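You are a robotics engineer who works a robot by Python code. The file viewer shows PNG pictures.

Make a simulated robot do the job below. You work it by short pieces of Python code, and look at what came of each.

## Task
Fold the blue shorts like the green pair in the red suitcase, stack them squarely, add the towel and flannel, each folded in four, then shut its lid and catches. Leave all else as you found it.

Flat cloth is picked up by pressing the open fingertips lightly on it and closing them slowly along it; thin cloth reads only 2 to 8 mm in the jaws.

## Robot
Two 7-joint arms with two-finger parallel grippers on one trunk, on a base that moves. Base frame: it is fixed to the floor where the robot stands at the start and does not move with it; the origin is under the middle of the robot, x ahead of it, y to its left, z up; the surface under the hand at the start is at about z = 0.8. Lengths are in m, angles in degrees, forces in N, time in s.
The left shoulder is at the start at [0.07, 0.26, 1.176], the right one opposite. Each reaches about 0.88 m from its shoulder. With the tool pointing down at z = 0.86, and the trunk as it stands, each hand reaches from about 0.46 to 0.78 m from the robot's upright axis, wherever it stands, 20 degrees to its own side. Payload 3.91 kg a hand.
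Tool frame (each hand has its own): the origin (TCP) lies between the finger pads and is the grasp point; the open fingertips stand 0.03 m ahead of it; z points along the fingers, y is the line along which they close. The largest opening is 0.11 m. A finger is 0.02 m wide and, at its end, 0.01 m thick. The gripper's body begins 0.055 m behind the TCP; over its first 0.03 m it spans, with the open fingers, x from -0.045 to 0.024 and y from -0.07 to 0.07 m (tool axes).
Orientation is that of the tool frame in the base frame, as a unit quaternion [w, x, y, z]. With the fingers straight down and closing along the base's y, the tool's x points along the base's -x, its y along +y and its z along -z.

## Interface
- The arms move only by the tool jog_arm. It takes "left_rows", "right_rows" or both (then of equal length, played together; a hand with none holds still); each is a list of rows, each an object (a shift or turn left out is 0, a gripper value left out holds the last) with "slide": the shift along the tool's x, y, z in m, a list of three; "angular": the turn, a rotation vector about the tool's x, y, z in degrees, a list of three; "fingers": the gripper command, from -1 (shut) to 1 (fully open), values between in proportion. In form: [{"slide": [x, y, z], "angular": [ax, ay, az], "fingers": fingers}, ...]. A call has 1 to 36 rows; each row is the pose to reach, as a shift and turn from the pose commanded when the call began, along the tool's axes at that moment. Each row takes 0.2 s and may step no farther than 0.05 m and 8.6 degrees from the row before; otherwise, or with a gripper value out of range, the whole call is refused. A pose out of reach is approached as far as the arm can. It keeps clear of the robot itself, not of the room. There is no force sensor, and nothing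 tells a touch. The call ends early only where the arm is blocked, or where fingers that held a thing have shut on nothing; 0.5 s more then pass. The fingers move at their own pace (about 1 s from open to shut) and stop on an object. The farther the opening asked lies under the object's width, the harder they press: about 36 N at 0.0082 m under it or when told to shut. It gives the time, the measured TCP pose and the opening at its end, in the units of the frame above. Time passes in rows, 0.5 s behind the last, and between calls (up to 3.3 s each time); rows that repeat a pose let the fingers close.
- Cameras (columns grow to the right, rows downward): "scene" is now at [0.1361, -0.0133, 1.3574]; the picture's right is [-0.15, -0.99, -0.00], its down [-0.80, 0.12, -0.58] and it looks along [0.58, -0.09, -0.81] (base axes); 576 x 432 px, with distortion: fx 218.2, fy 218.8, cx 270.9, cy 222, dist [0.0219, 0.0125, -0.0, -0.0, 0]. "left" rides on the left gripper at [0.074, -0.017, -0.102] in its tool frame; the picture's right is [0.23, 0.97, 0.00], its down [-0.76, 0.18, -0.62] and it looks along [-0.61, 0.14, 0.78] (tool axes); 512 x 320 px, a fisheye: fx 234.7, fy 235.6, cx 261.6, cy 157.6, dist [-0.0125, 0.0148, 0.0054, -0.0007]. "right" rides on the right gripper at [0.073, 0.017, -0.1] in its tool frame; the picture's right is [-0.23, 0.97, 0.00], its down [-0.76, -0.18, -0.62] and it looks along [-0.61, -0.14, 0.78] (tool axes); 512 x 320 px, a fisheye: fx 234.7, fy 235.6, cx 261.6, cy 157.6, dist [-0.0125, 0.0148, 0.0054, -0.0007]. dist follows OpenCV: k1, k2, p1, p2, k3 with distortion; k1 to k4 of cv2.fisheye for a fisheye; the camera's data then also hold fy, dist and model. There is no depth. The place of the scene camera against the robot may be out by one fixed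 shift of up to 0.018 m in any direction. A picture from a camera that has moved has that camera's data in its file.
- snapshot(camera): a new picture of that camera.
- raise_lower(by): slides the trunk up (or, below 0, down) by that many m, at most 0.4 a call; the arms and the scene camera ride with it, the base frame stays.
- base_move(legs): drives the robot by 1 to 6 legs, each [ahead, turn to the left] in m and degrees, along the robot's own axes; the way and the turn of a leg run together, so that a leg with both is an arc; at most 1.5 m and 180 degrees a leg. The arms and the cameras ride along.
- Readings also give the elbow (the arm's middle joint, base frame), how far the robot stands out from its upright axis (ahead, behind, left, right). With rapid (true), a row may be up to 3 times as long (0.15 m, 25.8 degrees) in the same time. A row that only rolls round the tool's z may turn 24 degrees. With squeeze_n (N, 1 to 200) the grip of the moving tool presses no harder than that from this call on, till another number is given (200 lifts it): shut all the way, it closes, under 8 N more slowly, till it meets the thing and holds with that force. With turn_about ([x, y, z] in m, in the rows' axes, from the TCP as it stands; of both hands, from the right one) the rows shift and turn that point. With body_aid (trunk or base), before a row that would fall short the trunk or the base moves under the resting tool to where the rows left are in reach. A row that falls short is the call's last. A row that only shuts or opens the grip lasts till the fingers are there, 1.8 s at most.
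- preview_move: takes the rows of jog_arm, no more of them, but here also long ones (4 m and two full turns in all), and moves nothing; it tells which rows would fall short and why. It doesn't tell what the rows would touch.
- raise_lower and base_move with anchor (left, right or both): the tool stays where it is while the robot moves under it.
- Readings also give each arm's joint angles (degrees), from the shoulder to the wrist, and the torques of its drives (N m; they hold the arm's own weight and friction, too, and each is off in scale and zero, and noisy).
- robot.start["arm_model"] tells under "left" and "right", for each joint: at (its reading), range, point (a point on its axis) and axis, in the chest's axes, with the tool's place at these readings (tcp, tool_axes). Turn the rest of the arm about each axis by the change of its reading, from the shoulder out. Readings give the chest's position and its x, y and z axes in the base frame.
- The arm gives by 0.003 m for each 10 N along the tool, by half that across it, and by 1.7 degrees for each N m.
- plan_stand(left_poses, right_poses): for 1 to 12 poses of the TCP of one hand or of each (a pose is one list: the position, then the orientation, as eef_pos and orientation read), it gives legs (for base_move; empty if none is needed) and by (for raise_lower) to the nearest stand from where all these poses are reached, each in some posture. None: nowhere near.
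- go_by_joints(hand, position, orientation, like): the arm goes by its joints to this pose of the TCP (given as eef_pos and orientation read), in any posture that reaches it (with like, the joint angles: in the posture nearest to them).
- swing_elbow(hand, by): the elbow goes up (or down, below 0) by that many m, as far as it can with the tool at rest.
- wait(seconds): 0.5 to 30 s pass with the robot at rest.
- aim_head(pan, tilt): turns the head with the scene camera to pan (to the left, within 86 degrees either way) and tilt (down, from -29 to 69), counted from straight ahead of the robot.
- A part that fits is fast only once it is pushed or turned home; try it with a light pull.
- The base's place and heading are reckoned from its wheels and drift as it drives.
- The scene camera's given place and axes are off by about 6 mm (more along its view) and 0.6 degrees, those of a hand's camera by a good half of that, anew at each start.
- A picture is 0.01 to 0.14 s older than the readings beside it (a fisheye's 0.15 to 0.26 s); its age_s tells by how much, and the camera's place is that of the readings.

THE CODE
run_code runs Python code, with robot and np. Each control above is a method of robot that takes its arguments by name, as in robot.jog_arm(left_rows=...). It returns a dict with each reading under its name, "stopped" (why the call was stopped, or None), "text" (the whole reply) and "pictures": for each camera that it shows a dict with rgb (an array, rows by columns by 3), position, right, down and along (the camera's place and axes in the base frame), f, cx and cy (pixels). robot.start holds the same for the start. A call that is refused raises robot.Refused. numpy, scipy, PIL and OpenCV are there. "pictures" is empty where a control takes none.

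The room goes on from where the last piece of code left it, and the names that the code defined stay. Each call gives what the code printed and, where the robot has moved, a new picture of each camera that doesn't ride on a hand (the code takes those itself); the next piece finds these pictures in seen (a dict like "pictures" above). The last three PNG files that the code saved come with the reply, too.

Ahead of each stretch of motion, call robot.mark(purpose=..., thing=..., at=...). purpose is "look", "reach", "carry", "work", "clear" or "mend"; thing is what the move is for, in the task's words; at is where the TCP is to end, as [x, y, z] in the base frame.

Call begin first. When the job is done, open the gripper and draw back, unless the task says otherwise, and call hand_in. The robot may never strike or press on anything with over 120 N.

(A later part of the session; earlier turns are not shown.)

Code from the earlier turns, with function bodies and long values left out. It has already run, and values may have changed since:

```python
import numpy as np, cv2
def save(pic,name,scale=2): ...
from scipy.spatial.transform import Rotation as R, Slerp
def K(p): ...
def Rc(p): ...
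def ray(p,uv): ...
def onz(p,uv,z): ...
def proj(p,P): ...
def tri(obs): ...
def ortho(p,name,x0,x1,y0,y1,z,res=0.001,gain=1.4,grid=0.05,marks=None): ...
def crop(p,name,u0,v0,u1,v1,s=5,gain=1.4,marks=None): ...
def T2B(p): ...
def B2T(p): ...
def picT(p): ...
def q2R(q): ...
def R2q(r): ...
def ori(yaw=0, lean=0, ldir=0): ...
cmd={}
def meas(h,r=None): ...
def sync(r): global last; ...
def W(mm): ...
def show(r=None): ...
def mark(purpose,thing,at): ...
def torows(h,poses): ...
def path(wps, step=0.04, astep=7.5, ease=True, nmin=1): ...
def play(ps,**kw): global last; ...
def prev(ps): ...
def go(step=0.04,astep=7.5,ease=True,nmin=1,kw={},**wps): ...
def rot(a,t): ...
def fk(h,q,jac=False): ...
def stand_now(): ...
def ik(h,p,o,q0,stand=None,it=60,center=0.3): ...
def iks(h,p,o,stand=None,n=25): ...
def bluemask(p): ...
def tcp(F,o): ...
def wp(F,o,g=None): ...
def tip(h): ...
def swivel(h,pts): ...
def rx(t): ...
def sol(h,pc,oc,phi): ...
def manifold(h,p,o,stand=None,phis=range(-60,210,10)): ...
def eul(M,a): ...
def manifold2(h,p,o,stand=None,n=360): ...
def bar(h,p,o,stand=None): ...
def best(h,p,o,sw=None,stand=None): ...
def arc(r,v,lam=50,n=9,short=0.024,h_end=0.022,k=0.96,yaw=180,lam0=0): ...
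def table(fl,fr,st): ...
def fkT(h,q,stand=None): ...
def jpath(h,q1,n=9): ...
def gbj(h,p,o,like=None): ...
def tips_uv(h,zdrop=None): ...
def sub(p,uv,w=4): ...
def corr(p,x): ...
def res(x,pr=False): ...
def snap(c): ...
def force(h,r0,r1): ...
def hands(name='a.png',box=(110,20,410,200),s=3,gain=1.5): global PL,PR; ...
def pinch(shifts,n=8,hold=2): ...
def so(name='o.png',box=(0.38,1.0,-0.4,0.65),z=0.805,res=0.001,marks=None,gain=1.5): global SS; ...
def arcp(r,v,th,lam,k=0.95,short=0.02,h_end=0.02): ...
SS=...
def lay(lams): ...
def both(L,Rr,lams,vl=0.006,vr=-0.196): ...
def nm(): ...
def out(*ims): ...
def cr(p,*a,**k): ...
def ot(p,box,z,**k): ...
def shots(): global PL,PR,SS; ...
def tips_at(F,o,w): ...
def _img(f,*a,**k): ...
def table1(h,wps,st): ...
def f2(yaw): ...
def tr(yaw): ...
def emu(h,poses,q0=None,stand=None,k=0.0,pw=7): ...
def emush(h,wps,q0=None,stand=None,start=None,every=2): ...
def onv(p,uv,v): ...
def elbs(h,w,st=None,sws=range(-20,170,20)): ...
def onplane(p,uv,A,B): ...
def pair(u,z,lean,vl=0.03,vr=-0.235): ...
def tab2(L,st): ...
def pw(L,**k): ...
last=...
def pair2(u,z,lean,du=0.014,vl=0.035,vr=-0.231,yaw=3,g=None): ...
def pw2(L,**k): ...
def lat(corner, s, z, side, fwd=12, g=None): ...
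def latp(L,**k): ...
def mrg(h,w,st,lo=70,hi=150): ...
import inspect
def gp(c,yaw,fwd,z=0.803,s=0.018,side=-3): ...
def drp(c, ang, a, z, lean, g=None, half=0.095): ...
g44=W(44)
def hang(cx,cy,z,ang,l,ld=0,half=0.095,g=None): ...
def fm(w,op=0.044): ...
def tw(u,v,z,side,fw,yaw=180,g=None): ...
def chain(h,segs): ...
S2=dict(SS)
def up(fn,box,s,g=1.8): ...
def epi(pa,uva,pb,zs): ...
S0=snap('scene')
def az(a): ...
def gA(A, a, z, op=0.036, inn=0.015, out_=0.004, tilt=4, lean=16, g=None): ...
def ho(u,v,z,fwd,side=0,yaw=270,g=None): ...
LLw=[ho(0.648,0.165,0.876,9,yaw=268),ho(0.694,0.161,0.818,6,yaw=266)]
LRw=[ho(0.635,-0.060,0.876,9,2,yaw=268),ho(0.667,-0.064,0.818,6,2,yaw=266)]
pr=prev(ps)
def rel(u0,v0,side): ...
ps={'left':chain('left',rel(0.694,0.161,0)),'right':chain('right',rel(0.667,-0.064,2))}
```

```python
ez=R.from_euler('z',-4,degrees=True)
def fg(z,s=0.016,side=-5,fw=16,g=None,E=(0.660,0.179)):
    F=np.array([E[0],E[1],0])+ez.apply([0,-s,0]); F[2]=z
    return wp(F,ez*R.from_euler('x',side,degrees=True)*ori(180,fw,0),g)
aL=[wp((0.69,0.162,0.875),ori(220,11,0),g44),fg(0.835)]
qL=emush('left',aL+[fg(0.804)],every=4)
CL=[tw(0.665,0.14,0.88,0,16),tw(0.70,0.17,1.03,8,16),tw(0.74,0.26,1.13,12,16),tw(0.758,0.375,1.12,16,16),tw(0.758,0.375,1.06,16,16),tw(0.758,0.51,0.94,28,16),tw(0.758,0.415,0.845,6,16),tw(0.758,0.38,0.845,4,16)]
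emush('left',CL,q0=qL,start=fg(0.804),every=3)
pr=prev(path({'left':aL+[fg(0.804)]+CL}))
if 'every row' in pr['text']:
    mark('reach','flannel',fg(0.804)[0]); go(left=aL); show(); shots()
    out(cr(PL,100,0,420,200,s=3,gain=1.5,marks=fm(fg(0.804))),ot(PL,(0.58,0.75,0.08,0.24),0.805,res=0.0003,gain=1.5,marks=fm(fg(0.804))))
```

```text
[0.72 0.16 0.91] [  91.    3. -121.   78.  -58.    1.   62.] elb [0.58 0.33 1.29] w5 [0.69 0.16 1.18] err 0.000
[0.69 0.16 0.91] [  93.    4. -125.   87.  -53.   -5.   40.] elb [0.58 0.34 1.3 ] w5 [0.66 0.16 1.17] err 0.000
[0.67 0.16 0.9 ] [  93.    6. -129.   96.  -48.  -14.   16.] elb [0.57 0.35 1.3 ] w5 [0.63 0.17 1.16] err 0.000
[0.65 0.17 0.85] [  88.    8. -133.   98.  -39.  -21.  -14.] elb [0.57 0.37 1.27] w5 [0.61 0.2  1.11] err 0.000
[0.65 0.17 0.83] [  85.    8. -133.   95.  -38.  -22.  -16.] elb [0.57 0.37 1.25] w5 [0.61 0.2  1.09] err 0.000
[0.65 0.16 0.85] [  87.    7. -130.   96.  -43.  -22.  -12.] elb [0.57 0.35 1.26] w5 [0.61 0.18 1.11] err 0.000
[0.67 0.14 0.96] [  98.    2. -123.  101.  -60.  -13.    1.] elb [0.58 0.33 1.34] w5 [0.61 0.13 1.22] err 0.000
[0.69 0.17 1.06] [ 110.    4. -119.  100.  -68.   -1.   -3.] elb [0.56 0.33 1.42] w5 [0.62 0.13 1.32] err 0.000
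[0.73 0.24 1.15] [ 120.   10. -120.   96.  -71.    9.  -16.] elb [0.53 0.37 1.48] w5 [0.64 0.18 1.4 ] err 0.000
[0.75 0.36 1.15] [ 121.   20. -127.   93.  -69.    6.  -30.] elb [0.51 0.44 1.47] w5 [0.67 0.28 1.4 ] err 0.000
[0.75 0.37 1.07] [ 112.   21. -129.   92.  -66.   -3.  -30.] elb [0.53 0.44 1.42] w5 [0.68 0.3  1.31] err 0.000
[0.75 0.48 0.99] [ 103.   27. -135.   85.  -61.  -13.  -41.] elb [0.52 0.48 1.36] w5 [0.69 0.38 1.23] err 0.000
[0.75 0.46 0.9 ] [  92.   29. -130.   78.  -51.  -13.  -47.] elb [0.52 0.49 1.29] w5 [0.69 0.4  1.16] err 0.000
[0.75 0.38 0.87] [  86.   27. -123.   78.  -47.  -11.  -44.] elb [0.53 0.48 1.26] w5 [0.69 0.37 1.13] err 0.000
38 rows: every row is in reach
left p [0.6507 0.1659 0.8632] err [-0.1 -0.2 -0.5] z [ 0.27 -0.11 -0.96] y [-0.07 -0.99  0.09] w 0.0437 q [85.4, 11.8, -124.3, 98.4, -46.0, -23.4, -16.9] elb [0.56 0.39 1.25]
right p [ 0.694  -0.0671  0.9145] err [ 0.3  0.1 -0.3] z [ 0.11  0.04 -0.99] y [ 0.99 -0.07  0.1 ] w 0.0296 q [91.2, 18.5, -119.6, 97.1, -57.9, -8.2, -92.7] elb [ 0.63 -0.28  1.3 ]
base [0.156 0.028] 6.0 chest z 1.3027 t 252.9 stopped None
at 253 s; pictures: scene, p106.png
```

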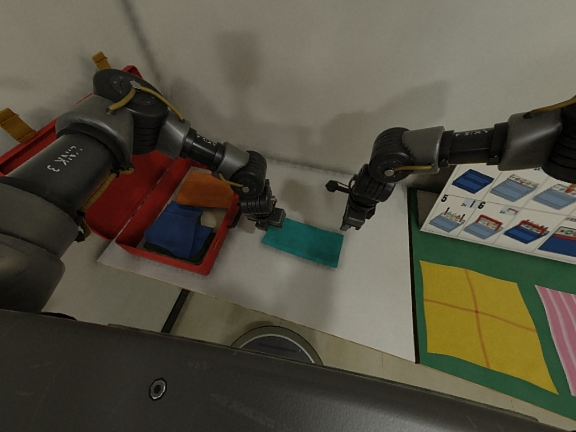

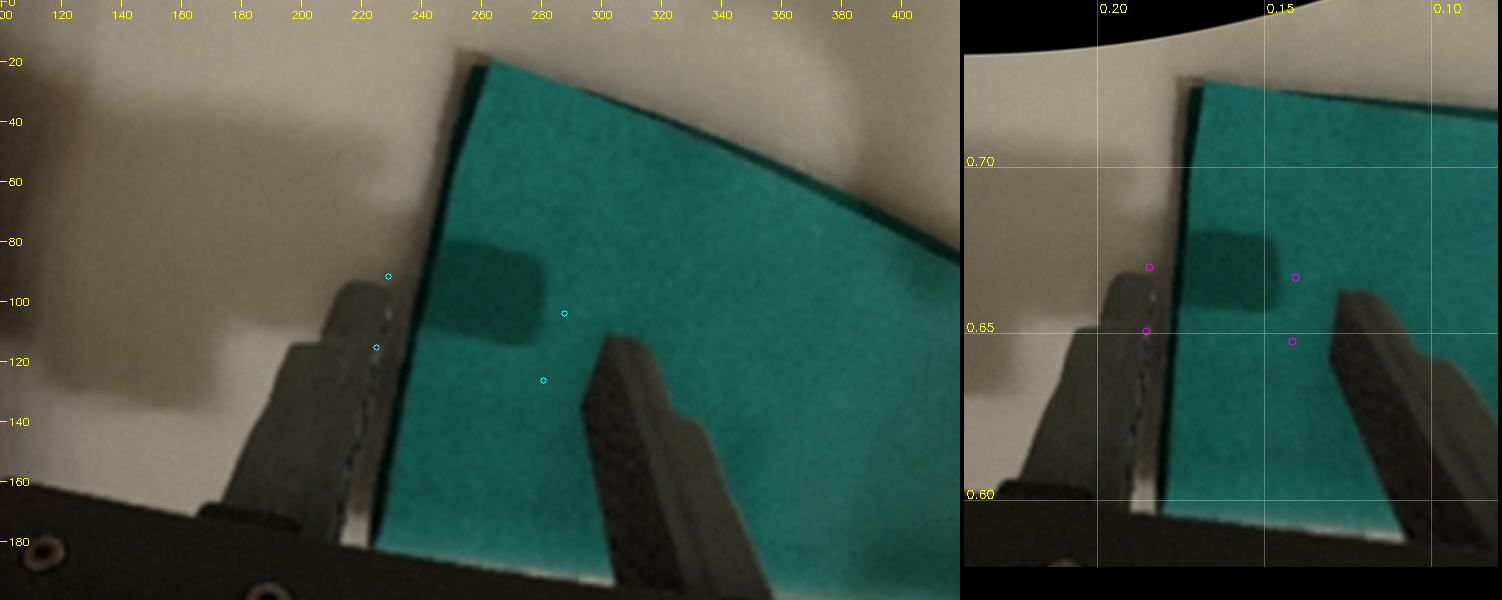

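```python
r0=last
go(left=[fg(0.818,s=0.018),fg(0.8043,s=0.018)],step=0.013); print(force('left',r0,last))
d=ez.apply([0,-0.018,-0.001])
mark('work','flannel',cmd['left'][0]+d)
pinch({'left':d}); show(); P0=snap('left')
w=tw(0.662,0.128,0.88,0,16,yaw=178)
mark('carry','flannel',w[0]); go(left=[w],step=0.025); show(); shots()
out(cr(P0,130,0,430,200,s=3,gain=1.5),cr(PL,130,0,430,200,s=3,gain=1.5))
out(cr(SS,230,170,380,290,s=6,gain=1.3),cr(PR,100,0,400,200,s=3,gain=1.5))
```

```text
[ 0.9 -0.5  4.2]
left p [0.6502 0.1471 0.8364] err [0.7 0.9 4.4] z [ 0.27 -0.1  -0.96] y [-0.07 -0.99  0.09] w 0.008 q [81.5, 8.8, -124.2, 93.5, -45.0, -24.5, -18.2] elb [0.56 0.37 1.23]
right p [ 0.6933 -0.067   0.915 ] err [-0.5  0.2  0.2] z [ 0.11  0.04 -0.99] y [ 0.99 -0.07  0.1 ] w 0.0296 q [91.2, 18.5, -119.6, 97.2, -57.9, -8.2, -92.7] elb [ 0.63 -0.28  1.3 ]
base [0.156 0.028] 6.0 chest z 1.3027 t 256.0 stopped None
left p [0.6538 0.1281 0.9094] err [0.1 0.1 0.6] z [ 0.28 -0.   -0.96] y [-0.04 -1.   -0.01] w 0.0072 q [90.1, 3.2, -120.5, 98.0, -58.8, -20.0, -4.7] elb [0.58 0.33 1.29]
right p [ 0.6938 -0.067   0.9149] err [-0.   0.2  0.1] z [ 0.11  0.04 -0.99] y [ 0.99 -0.07  0.1 ] w 0.0296 q [91.2, 18.5, -119.7, 97.2, -57.9, -8.3, -92.7] elb [ 0.63 -0.28  1.3 ]
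base [0.156 0.028] 6.0 chest z 1.3034 t 257.4 stopped None
at 257 s; pictures: scene, p107.png, p108.png
```

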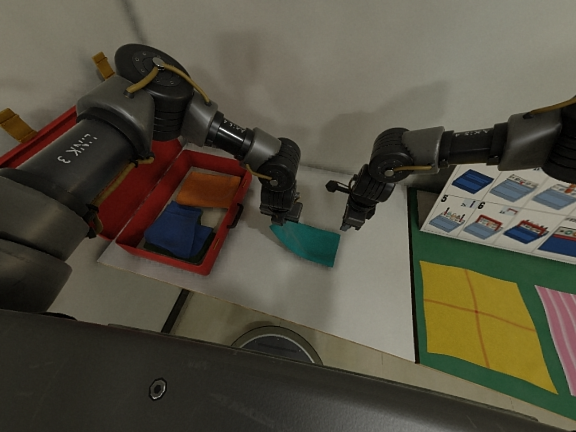

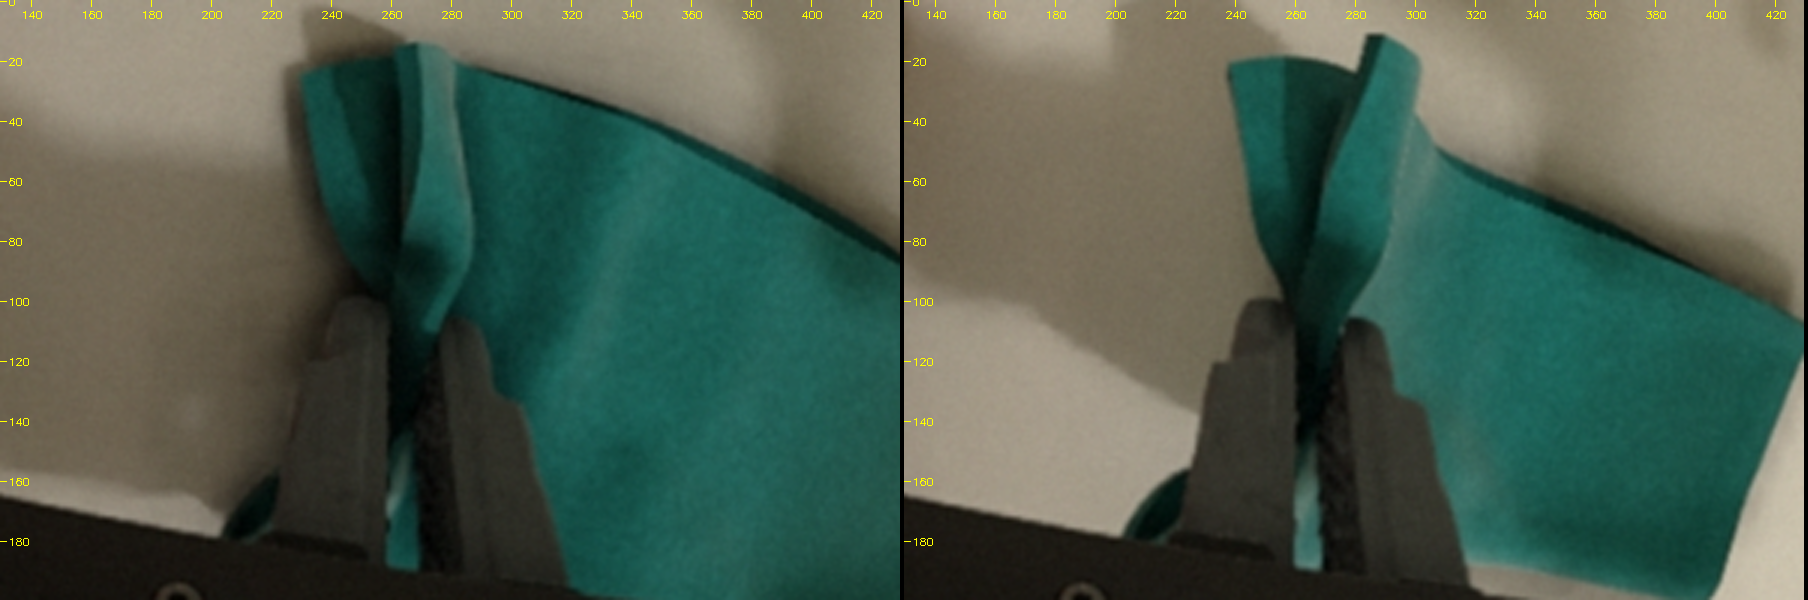

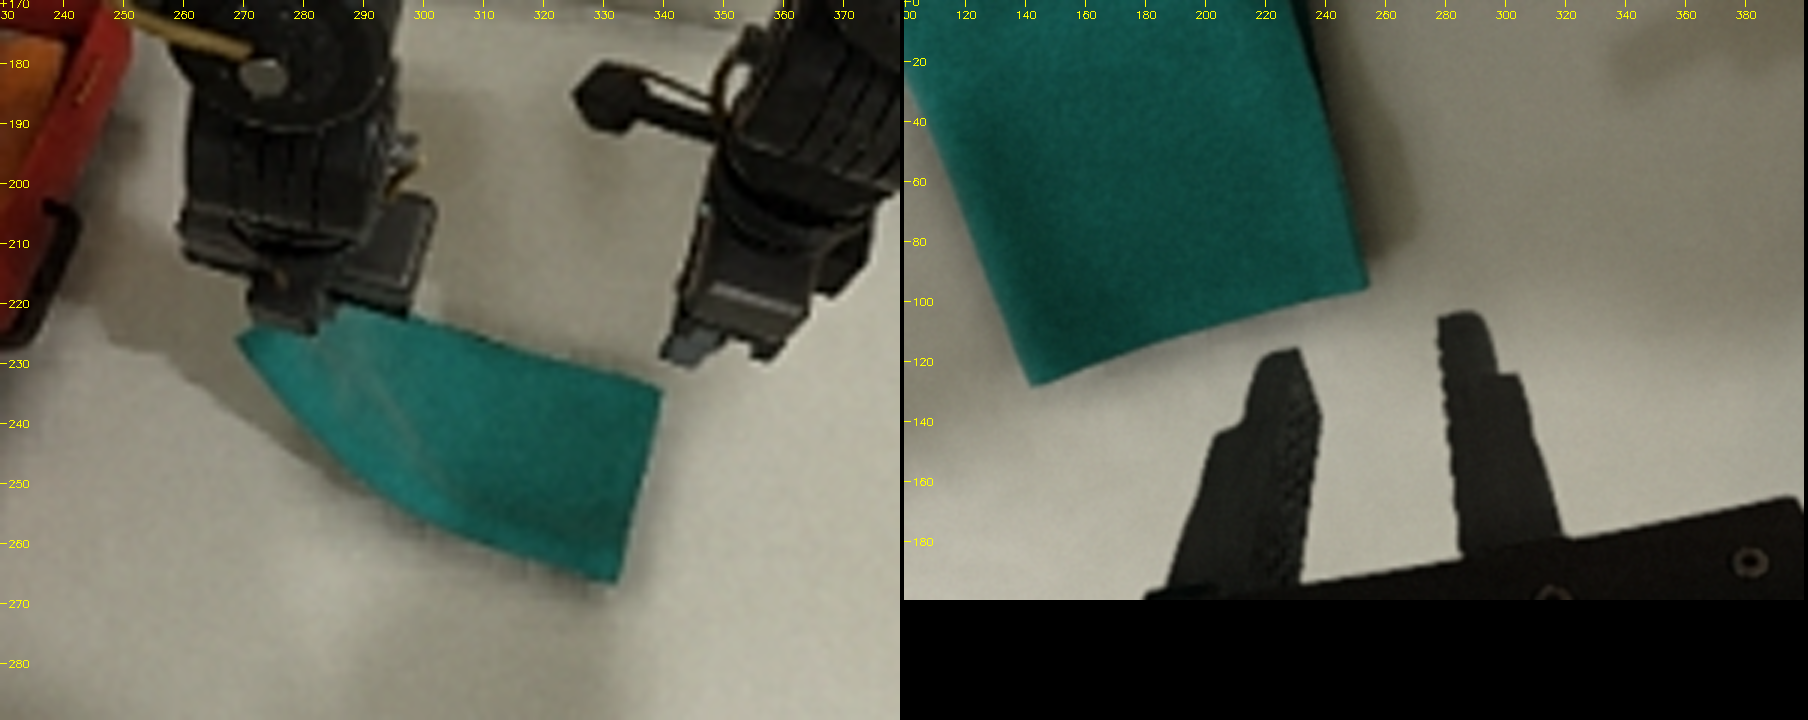

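```python
CL=[tw(0.68,0.125,1.0,5,16),tw(0.715,0.18,1.12,10,16),tw(0.745,0.28,1.155,13,16),tw(0.758,0.37,1.145,15,16),tw(0.758,0.385,1.10,15,16)]
ps=path({'left':CL},step=0.03); pr=prev(ps); emush('left',CL,every=3)
if 'every row' in pr['text']:
    mark('carry','flannel',CL[-1][0]); play(ps); show(); shots()
    out(cr(PL,0,0,512,320,s=1.7,gain=1.3),cr(SS,140,70,280,230,s=5,gain=1.2))
```

```text
18 rows: every row is in reach
[0.66 0.13 0.93] [  92.    2. -119.   99.  -62.  -18.   -2.] elb [0.58 0.32 1.3 ] w5 [0.61 0.12 1.19] err 0.000
[0.67 0.12 1.04] [ 105.    1. -113.  100.  -71.   -5.    1.] elb [0.57 0.31 1.39] w5 [0.61 0.1  1.3 ] err 0.000
[0.71 0.17 1.15] [ 117.    5. -113.   96.  -75.    8.   -8.] elb [0.54 0.33 1.47] w5 [0.62 0.13 1.4 ] err 0.000
[0.74 0.28 1.18] [ 122.   14. -120.   93.  -74.   10.  -23.] elb [0.51 0.39 1.49] w5 [0.65 0.22 1.43] err 0.000
[0.75 0.37 1.15] [ 120.   23. -126.   92.  -70.    5.  -33.] elb [0.5  0.45 1.47] w5 [0.67 0.3  1.39] err 0.000
[0.75 0.38 1.13] [ 118.   23. -126.   92.  -69.    3.  -33.] elb [0.51 0.46 1.45] w5 [0.67 0.31 1.37] err 0.000
left p [0.7498 0.3772 1.1271] err [ 0.1 -0.4 -0.8] z [ 0.27  0.25 -0.93] y [-0.   -0.97 -0.26] w 0.0072 q [118.9, 22.4, -129.3, 92.5, -66.5, 4.3, -32.1] elb [0.51 0.45 1.46]
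right p [ 0.6939 -0.0673  0.9148] err [ 0.1 -0.1 -0. ] z [ 0.11  0.04 -0.99] y [ 0.99 -0.07  0.1 ] w 0.0296 q [91.2, 18.5, -119.7, 97.1, -57.9, -8.3, -92.7] elb [ 0.63 -0.28  1.3 ]
base [0.156 0.028] 6.0 chest z 1.3034 t 261.5 stopped None
at 262 s; pictures: scene, p109.png
```

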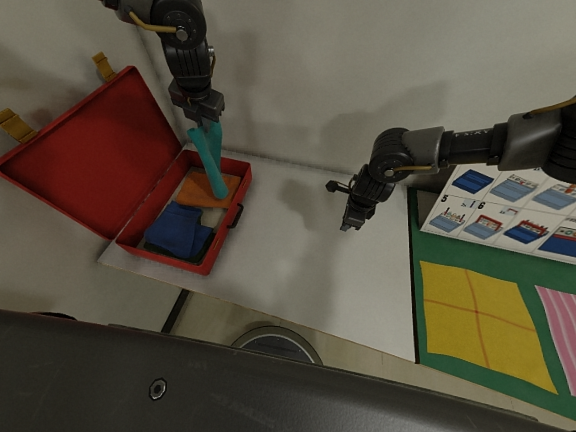

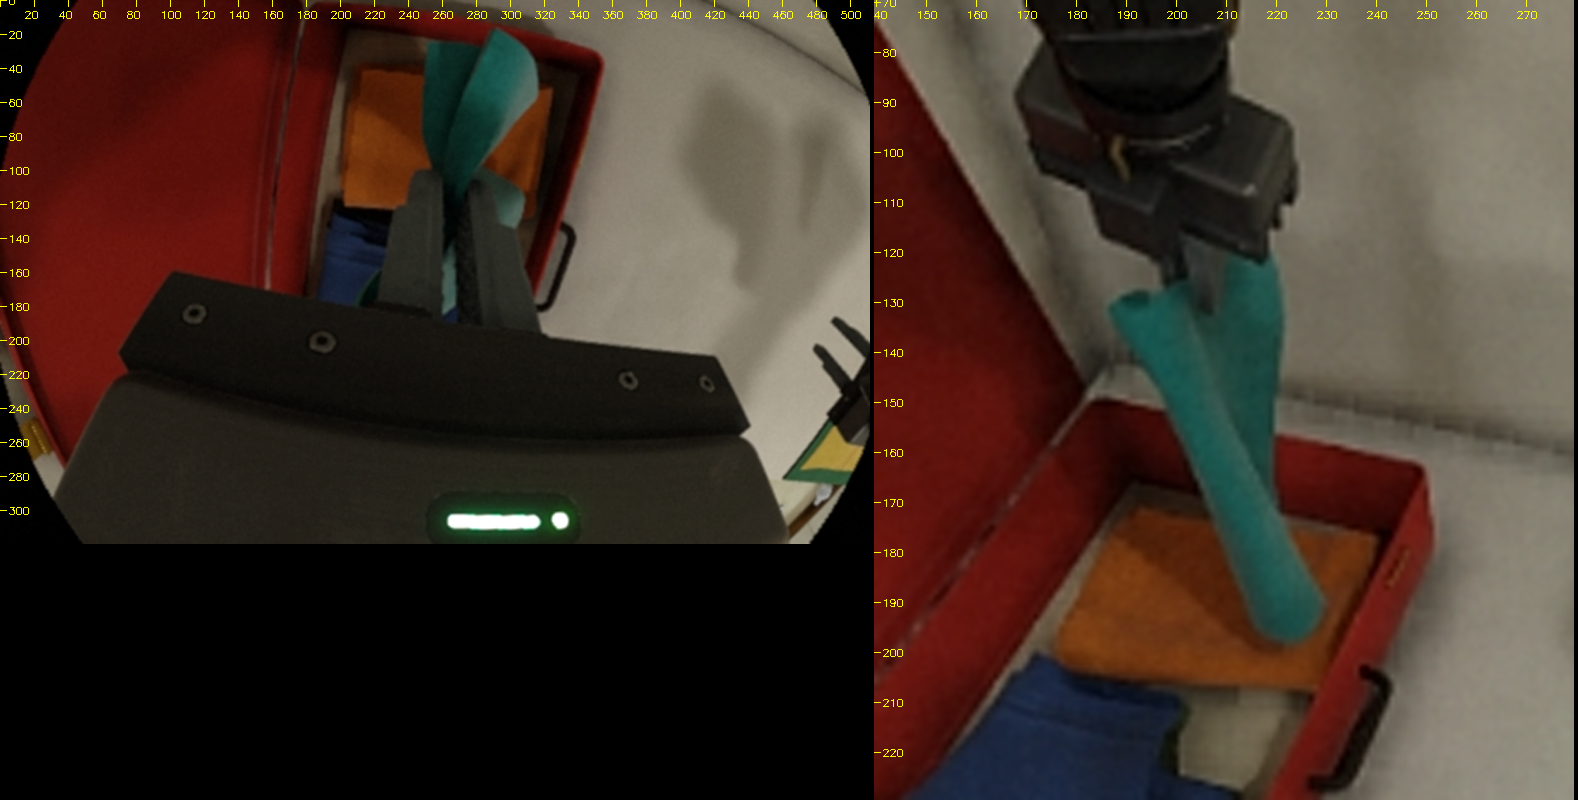

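```python
print(tri([(PL,(300,133)),(SS,(222,198))]),tri([(PL,(308,122)),(SS,(229.5,191))]))
print(tri([(PL,(309,112)),(SS,(229.5,189))]))
for z in (0.85,0.87): print(z,onz(SS,[(222,198),(229.5,190),(214,194),(220,171)],z).round(3).tolist(),onz(PL,[(300,133),(308,120),(285,102),(316,55)],z).round(3).tolist())
out(cr(PL,230,0,350,150,s=6,gain=1.5),cr(SS,180,115,240,205,s=10,gain=1.3))
```

```text
(array([0.69914968, 0.35432909, 0.86820588]), [0.0026, 0.0026]) (array([0.72555066, 0.34166133, 0.87850407]), [0.0039, 0.0039])
(array([0.73930846, 0.34593644, 0.87286127]), [0.0018, 0.0018])
0.85 [[0.71, 0.366, 0.85], [0.753, 0.354, 0.85], [0.719, 0.401, 0.85], [0.833, 0.426, 0.85]] [[0.696, 0.351, 0.85], [0.722, 0.344, 0.85], [0.741, 0.389, 0.85], [0.83, 0.359, 0.85]]
0.87 [[0.697, 0.356, 0.87], [0.738, 0.344, 0.87], [0.706, 0.39, 0.87], [0.816, 0.414, 0.87]] [[0.701, 0.352, 0.87], [0.725, 0.345, 0.87], [0.743, 0.388, 0.87], [0.828, 0.359, 0.87]]
at 262 s; pictures: p110.png
```

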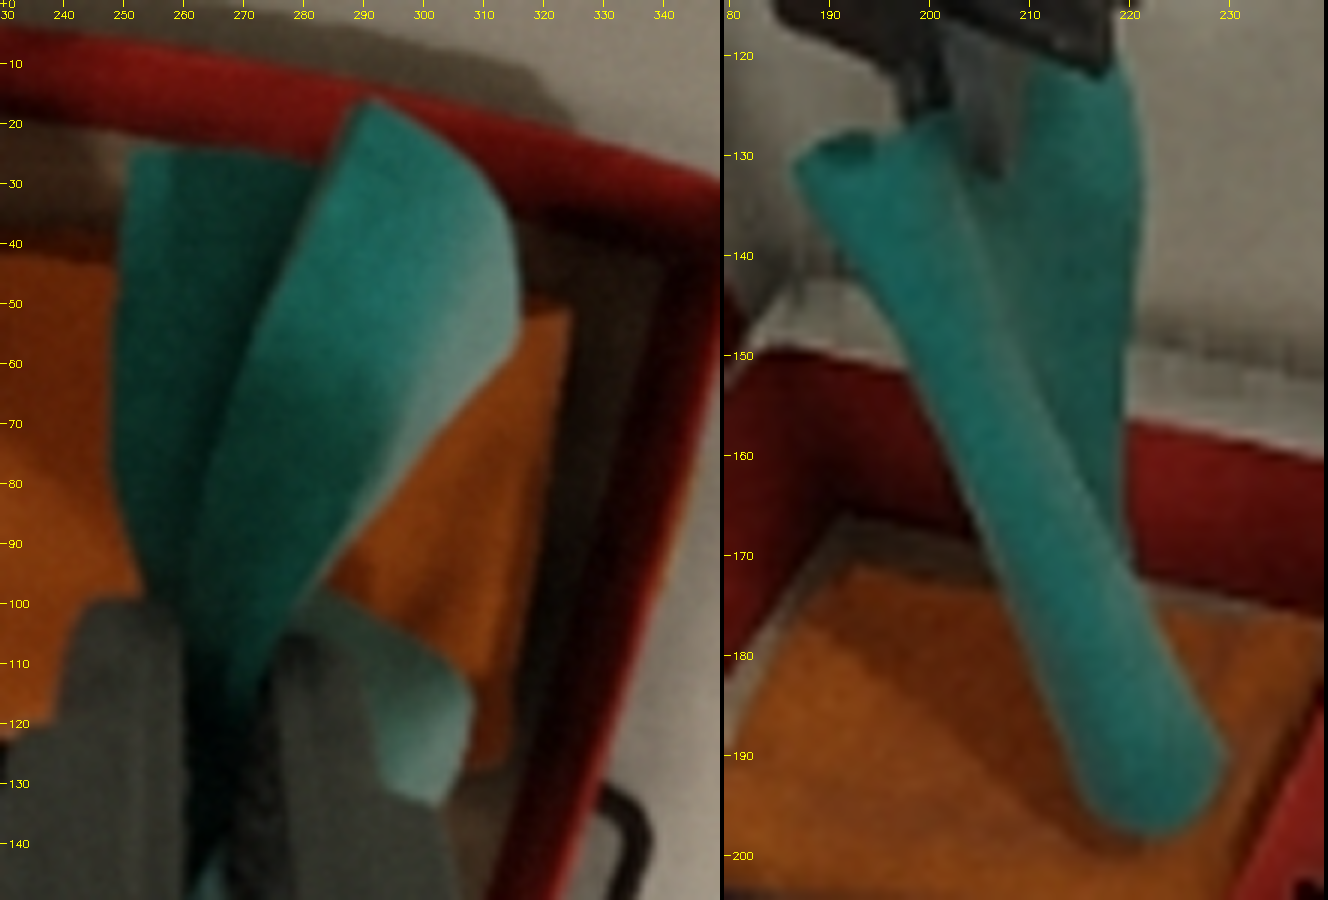

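```python
def tz(u,v,z,side,fw,dy=0,g=None): return wp((u,v,z),R.from_euler('z',dy,degrees=True)*R.from_euler('x',side,degrees=True)*ori(180,fw,0),g)
CL=[tz(0.762,0.378,1.08,14,16,-14),tz(0.762,0.385,1.06,14,16,-16),tz(0.762,0.43,1.035,17,16,-11),tz(0.762,0.478,0.995,22,16,-4),tz(0.762,0.515,0.952,26,16,0)]
ps=path({'left':CL},step=0.02); pr=prev(ps); emush('left',CL,every=2)
if 'every row' in pr['text']:
    mark('work','flannel',CL[-1][0]); play(ps); show(); shots()
    out(cr(PL,100,0,512,220,s=2.5,gain=1.3),cr(SS,150,120,270,230,s=7,gain=1.2))
    out(ot(PL,(0.64,0.88,0.31,0.60),0.828,res=0.0004,gain=1.3),ot(SS,(0.64,0.88,0.31,0.60),0.828,res=0.0004))
```

```text
13 rows: every row is in reach
[0.75 0.37 1.13] [ 119.   23. -129.   93.  -65.    3.  -36.] elb [0.51 0.46 1.46] w5 [0.67 0.31 1.37] err 0.000
[0.75 0.38 1.09] [ 115.   27. -129.   95.  -59.   -1.  -49.] elb [0.5  0.48 1.43] w5 [0.67 0.34 1.34] err 0.000
[0.75 0.44 1.05] [ 110.   30. -131.   91.  -60.   -8.  -47.] elb [0.51 0.5  1.4 ] w5 [0.68 0.38 1.29] err 0.000
[0.75 0.49 0.99] [ 102.   29. -133.   83.  -61.  -14.  -46.] elb [0.52 0.5  1.36] w5 [0.69 0.4  1.23] err 0.000
[0.75 0.5  0.98] [ 100.   29. -133.   81.  -61.  -15.  -47.] elb [0.52 0.49 1.34] w5 [0.69 0.4  1.22] err 0.000
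left p [0.7545 0.5025 0.9776] err [ 0.8  0.1 -0.3] z [ 0.27  0.42 -0.86] y [-0.   -0.9  -0.44] w 0.0068 q [97.1, 31.3, -125.2, 79.5, -65.3, -18.3, -50.2] elb [0.51 0.51 1.33]
right p [ 0.694  -0.067   0.9148] err [ 0.2  0.1 -0. ] z [ 0.11  0.04 -0.99] y [ 0.99 -0.07  0.1 ] w 0.0296 q [91.4, 18.5, -119.6, 97.3, -58.0, -8.2, -92.6] elb [ 0.63 -0.28  1.3 ]
base [0.156 0.028] 6.0 chest z 1.3017 t 267.3 stopped None
at 268 s; pictures: scene, p111.png, p112.png
```

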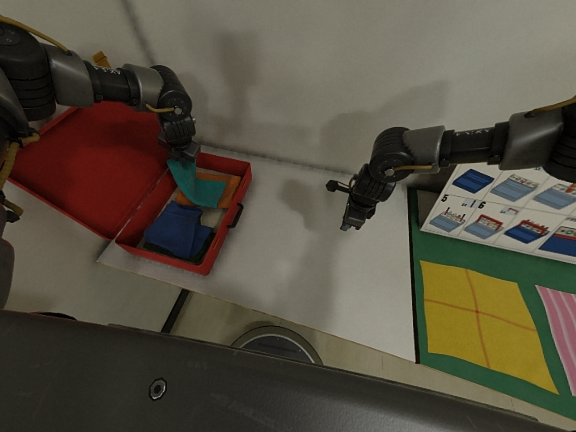

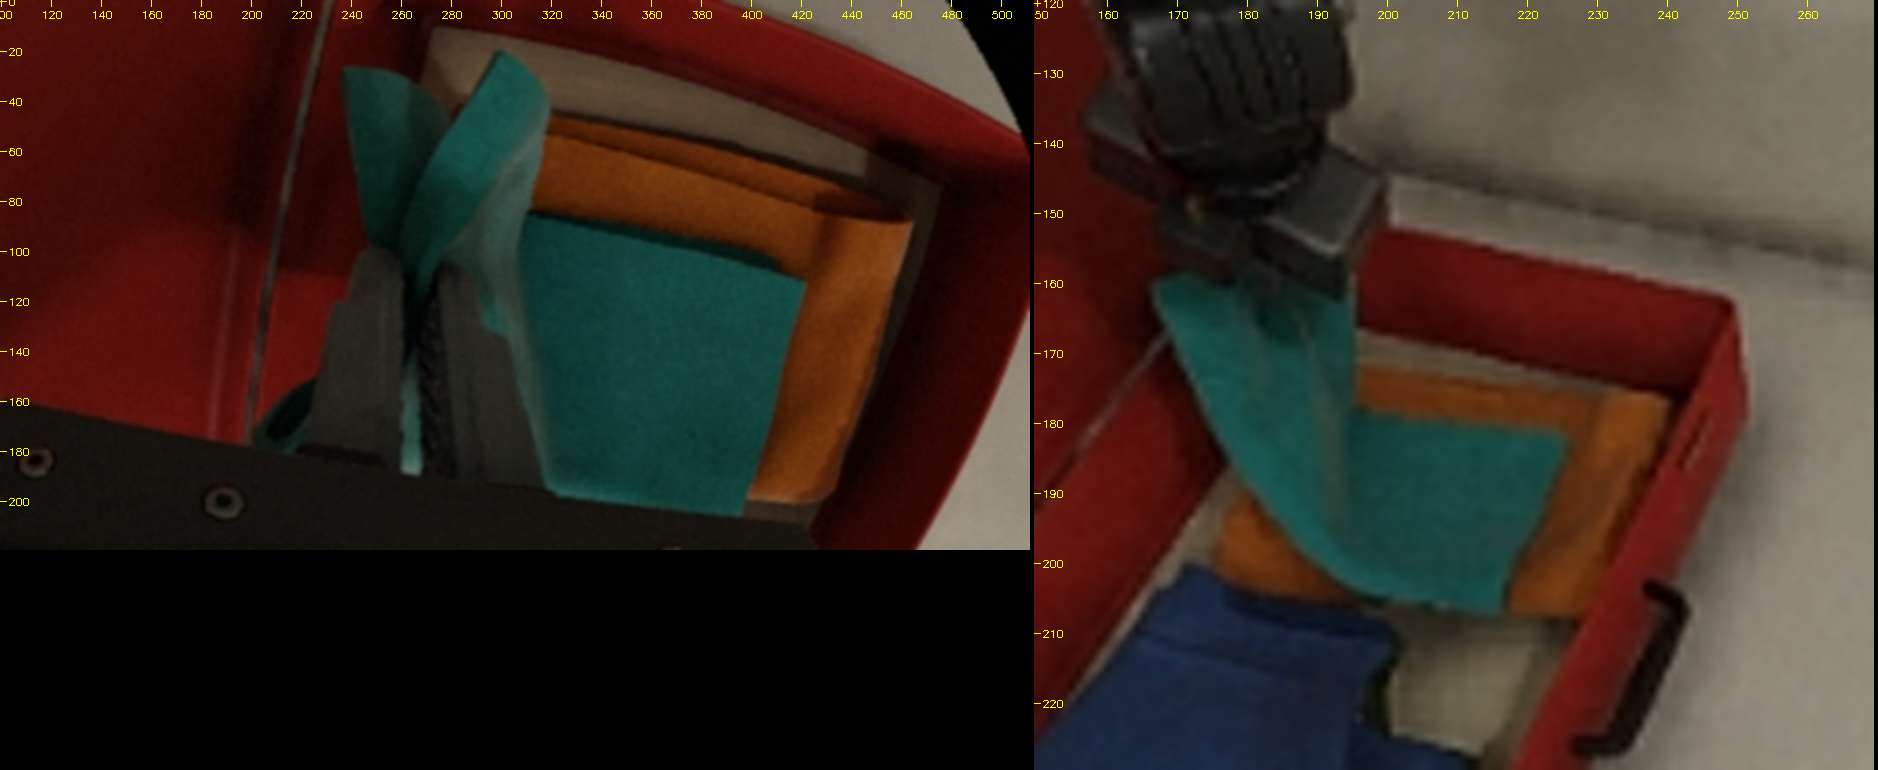

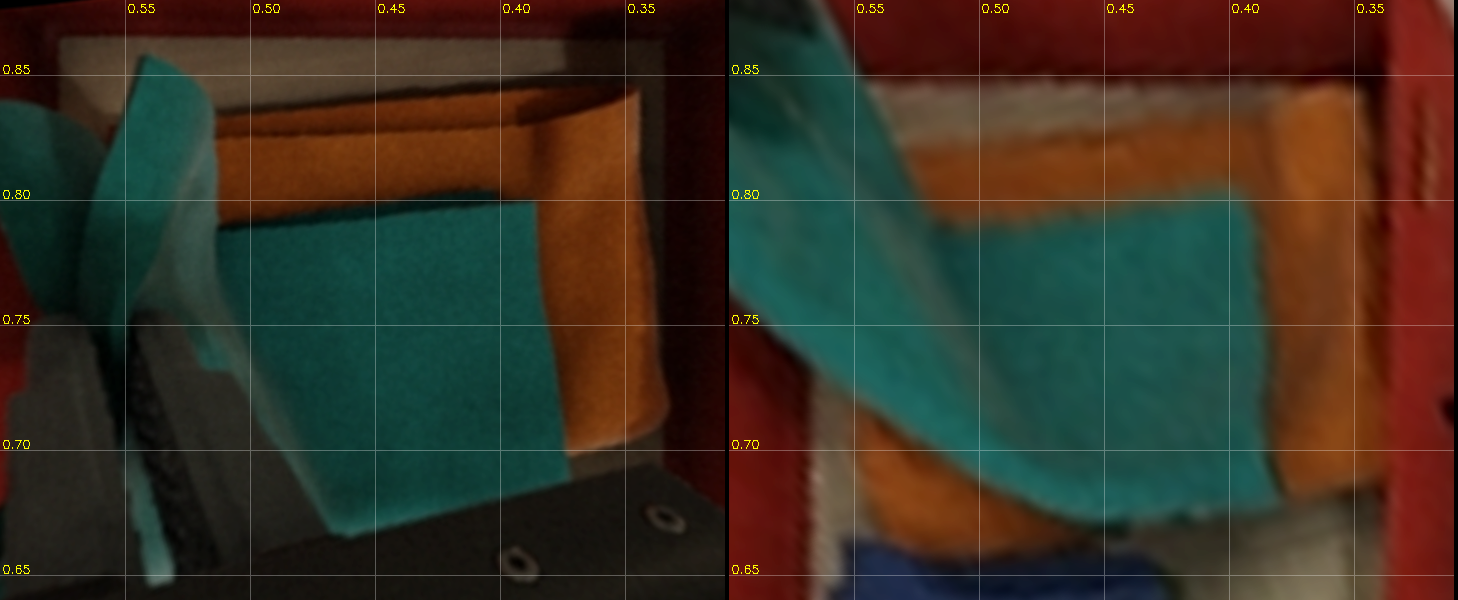

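```python
CL=[tz(0.74,0.505,0.932,22,16,3),tz(0.733,0.46,0.892,13,16,6),tz(0.735,0.412,0.850,4,16,6)]
ps=path({'left':CL},step=0.02); pr=prev(ps); emush('left',CL,every=2)
if 'every row' in pr['text']:
    mark('work','flannel',CL[-1][0]); play(ps); show(); shots()
    out(cr(PL,100,0,440,220,s=3,gain=1.3),cr(SS,160,150,260,230,s=8,gain=1.2))
    out(ot(PL,(0.64,0.88,0.31,0.60),0.835,res=0.0004,gain=1.3),ot(SS,(0.64,0.88,0.31,0.60),0.835,res=0.0004))
```

```text
9 rows: every row is in reach
[0.74 0.5  0.97] [  96.   34. -124.   83.  -65.  -19.  -46.] elb [0.51 0.52 1.32] w5 [0.68 0.41 1.21] err 0.000
[0.73 0.45 0.92] [  89.   34. -119.   84.  -60.  -17.  -41.] elb [0.5  0.52 1.28] w5 [0.67 0.4  1.17] err 0.000
[0.73 0.41 0.88] [  84.   34. -116.   82.  -53.  -16.  -42.] elb [0.5  0.52 1.25] w5 [0.67 0.4  1.14] err 0.000
left p [0.727  0.4092 0.8788] err [0.  0.1 0. ] z [ 0.27  0.1  -0.96] y [ 0.11 -0.99 -0.07] w 0.0065 q [84.5, 33.6, -117.0, 82.4, -52.0, -15.6, -41.8] elb [0.5  0.52 1.26]
right p [ 0.6939 -0.067   0.9148] err [ 0.1  0.1 -0. ] z [ 0.11  0.04 -0.99] y [ 0.99 -0.07  0.1 ] w 0.0296 q [91.3, 18.5, -119.6, 97.3, -58.0, -8.2, -92.6] elb [ 0.63 -0.28  1.3 ]
base [0.156 0.028] 6.0 chest z 1.3017 t 270.3 stopped None
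at 270 s; pictures: scene, p113.png, p114.png
```

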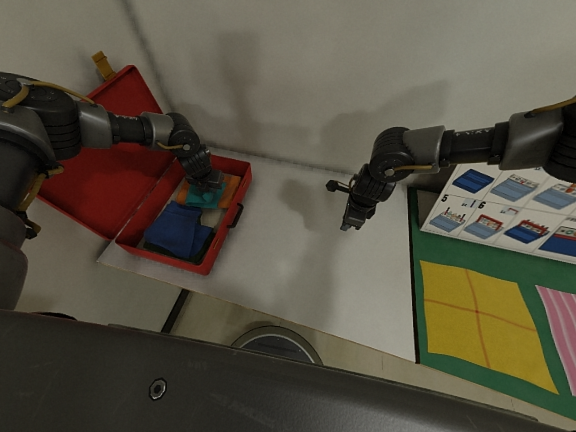

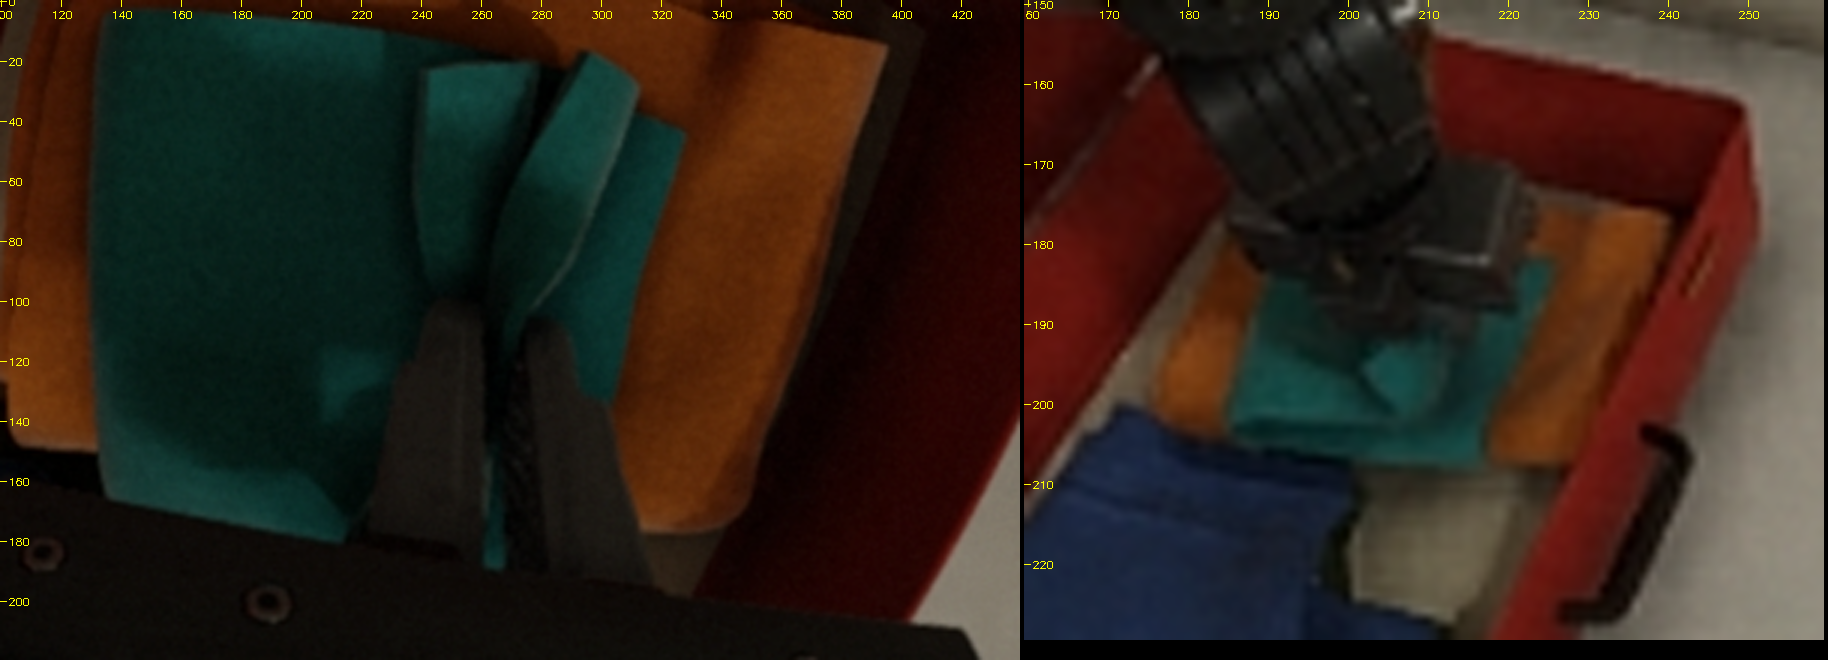

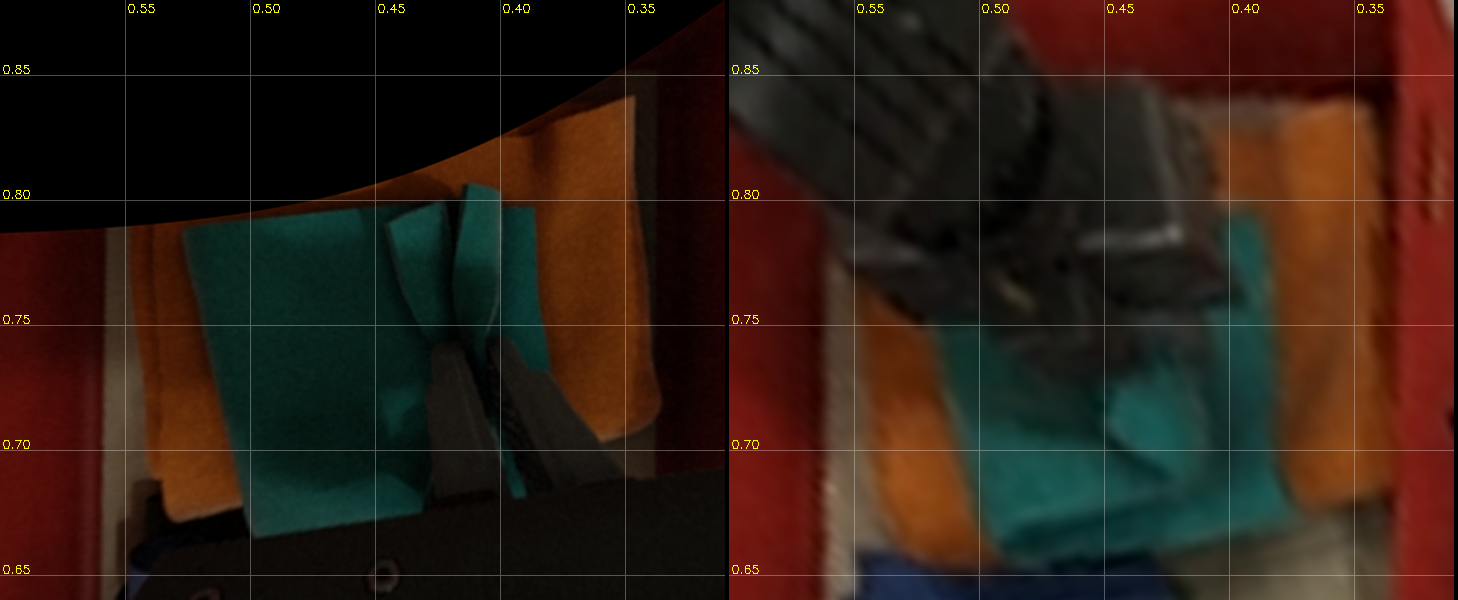

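```python
e=az(-84); P=lambda d,z,g: tz(0.735+d*e[0],0.412+d*e[1],z,4,16,6,g=g)
ps={'left':chain('left',[([P(0.001,0.85,W(16)),P(0.012,0.85,W(28)),P(0.040,0.852,W(28))],dict(step=0.008,ease=False)),([P(0.044,0.875,W(28)),tz(0.735,0.372,0.94,8,15,4)],dict(step=0.025))])}
pr=prev(ps)
if 'every row' in pr['text']:
    mark('clear','flannel',ps['left'][-1][0]); play(ps); show(); shots()
    out(cr(PL,80,0,400,200,s=3,gain=1.3),cr(SS,160,150,260,230,s=8,gain=1.2))
    out(ot(PL,(0.64,0.88,0.31,0.60),0.838,res=0.0004,gain=1.3),ot(SS,(0.64,0.88,0.31,0.60),0.838,res=0.0004))
```

```text
11 rows: every row is in reach
left p [0.728  0.3674 0.9689] err [ 0.5 -0.   0.2] z [ 0.25  0.15 -0.96] y [ 0.07 -0.99 -0.14] w 0.0277 q [94.2, 29.4, -114.7, 90.6, -66.3, -13.7, -31.8] elb [0.52 0.49 1.32]
right p [ 0.6941 -0.0671  0.9146] err [ 0.3  0.1 -0.2] z [ 0.11  0.04 -0.99] y [ 0.99 -0.07  0.1 ] w 0.0296 q [91.2, 18.5, -119.7, 97.1, -57.9, -8.3, -92.7] elb [ 0.63 -0.28  1.3 ]
base [0.156 0.028] 6.0 chest z 1.3034 t 273.1 stopped None
at 273 s; pictures: scene, p115.png, p116.png
```

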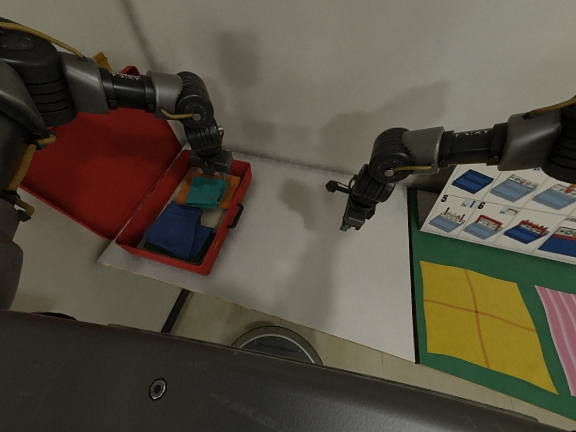

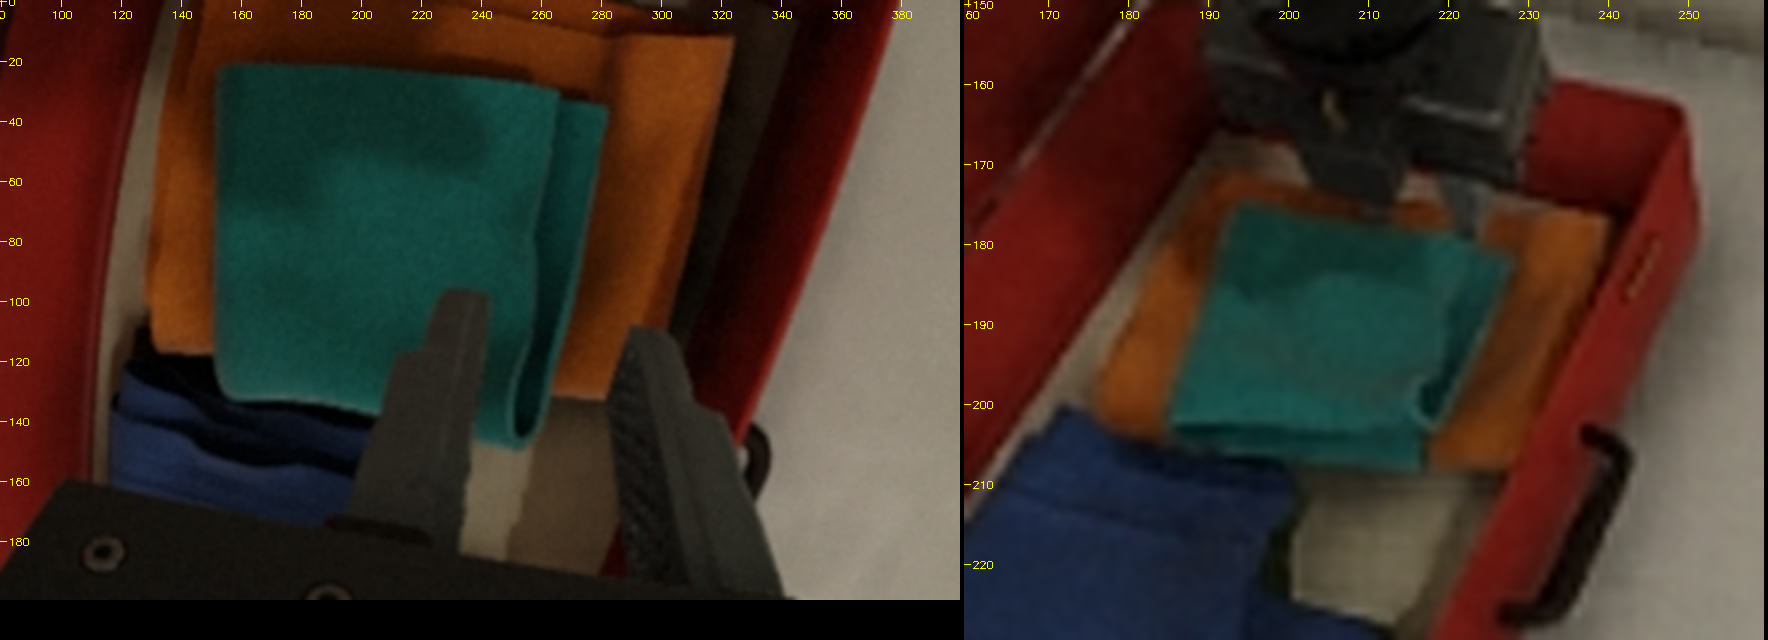

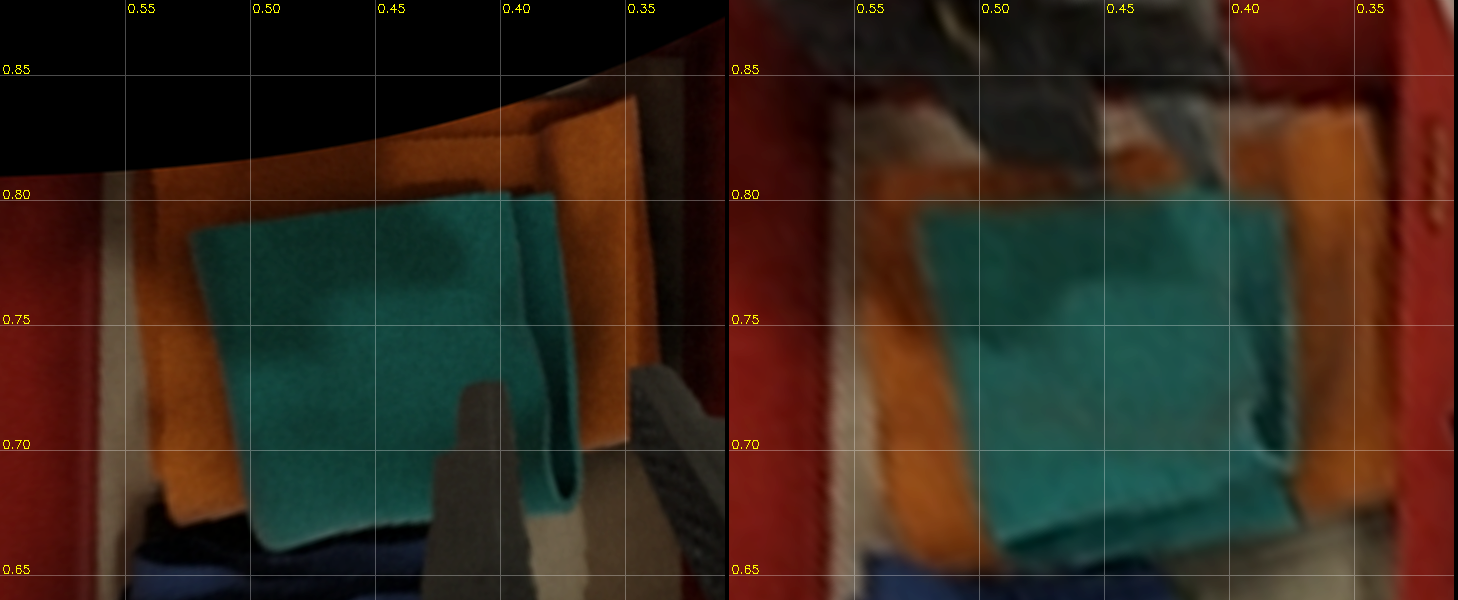

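```python
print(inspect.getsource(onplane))
out(cr(S0,0,40,200,280,s=4,gain=1.4))
out(cr(S2,0,40,200,280,s=4,gain=1.4))
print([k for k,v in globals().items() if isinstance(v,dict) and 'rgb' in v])
```

```text
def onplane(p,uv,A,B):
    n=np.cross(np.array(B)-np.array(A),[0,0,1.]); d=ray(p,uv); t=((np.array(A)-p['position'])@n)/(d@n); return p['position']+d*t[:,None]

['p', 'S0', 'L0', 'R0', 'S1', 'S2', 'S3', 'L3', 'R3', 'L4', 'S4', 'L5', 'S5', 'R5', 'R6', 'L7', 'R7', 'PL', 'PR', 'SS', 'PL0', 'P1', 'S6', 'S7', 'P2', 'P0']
at 273 s; pictures: p117.png, p118.png
```

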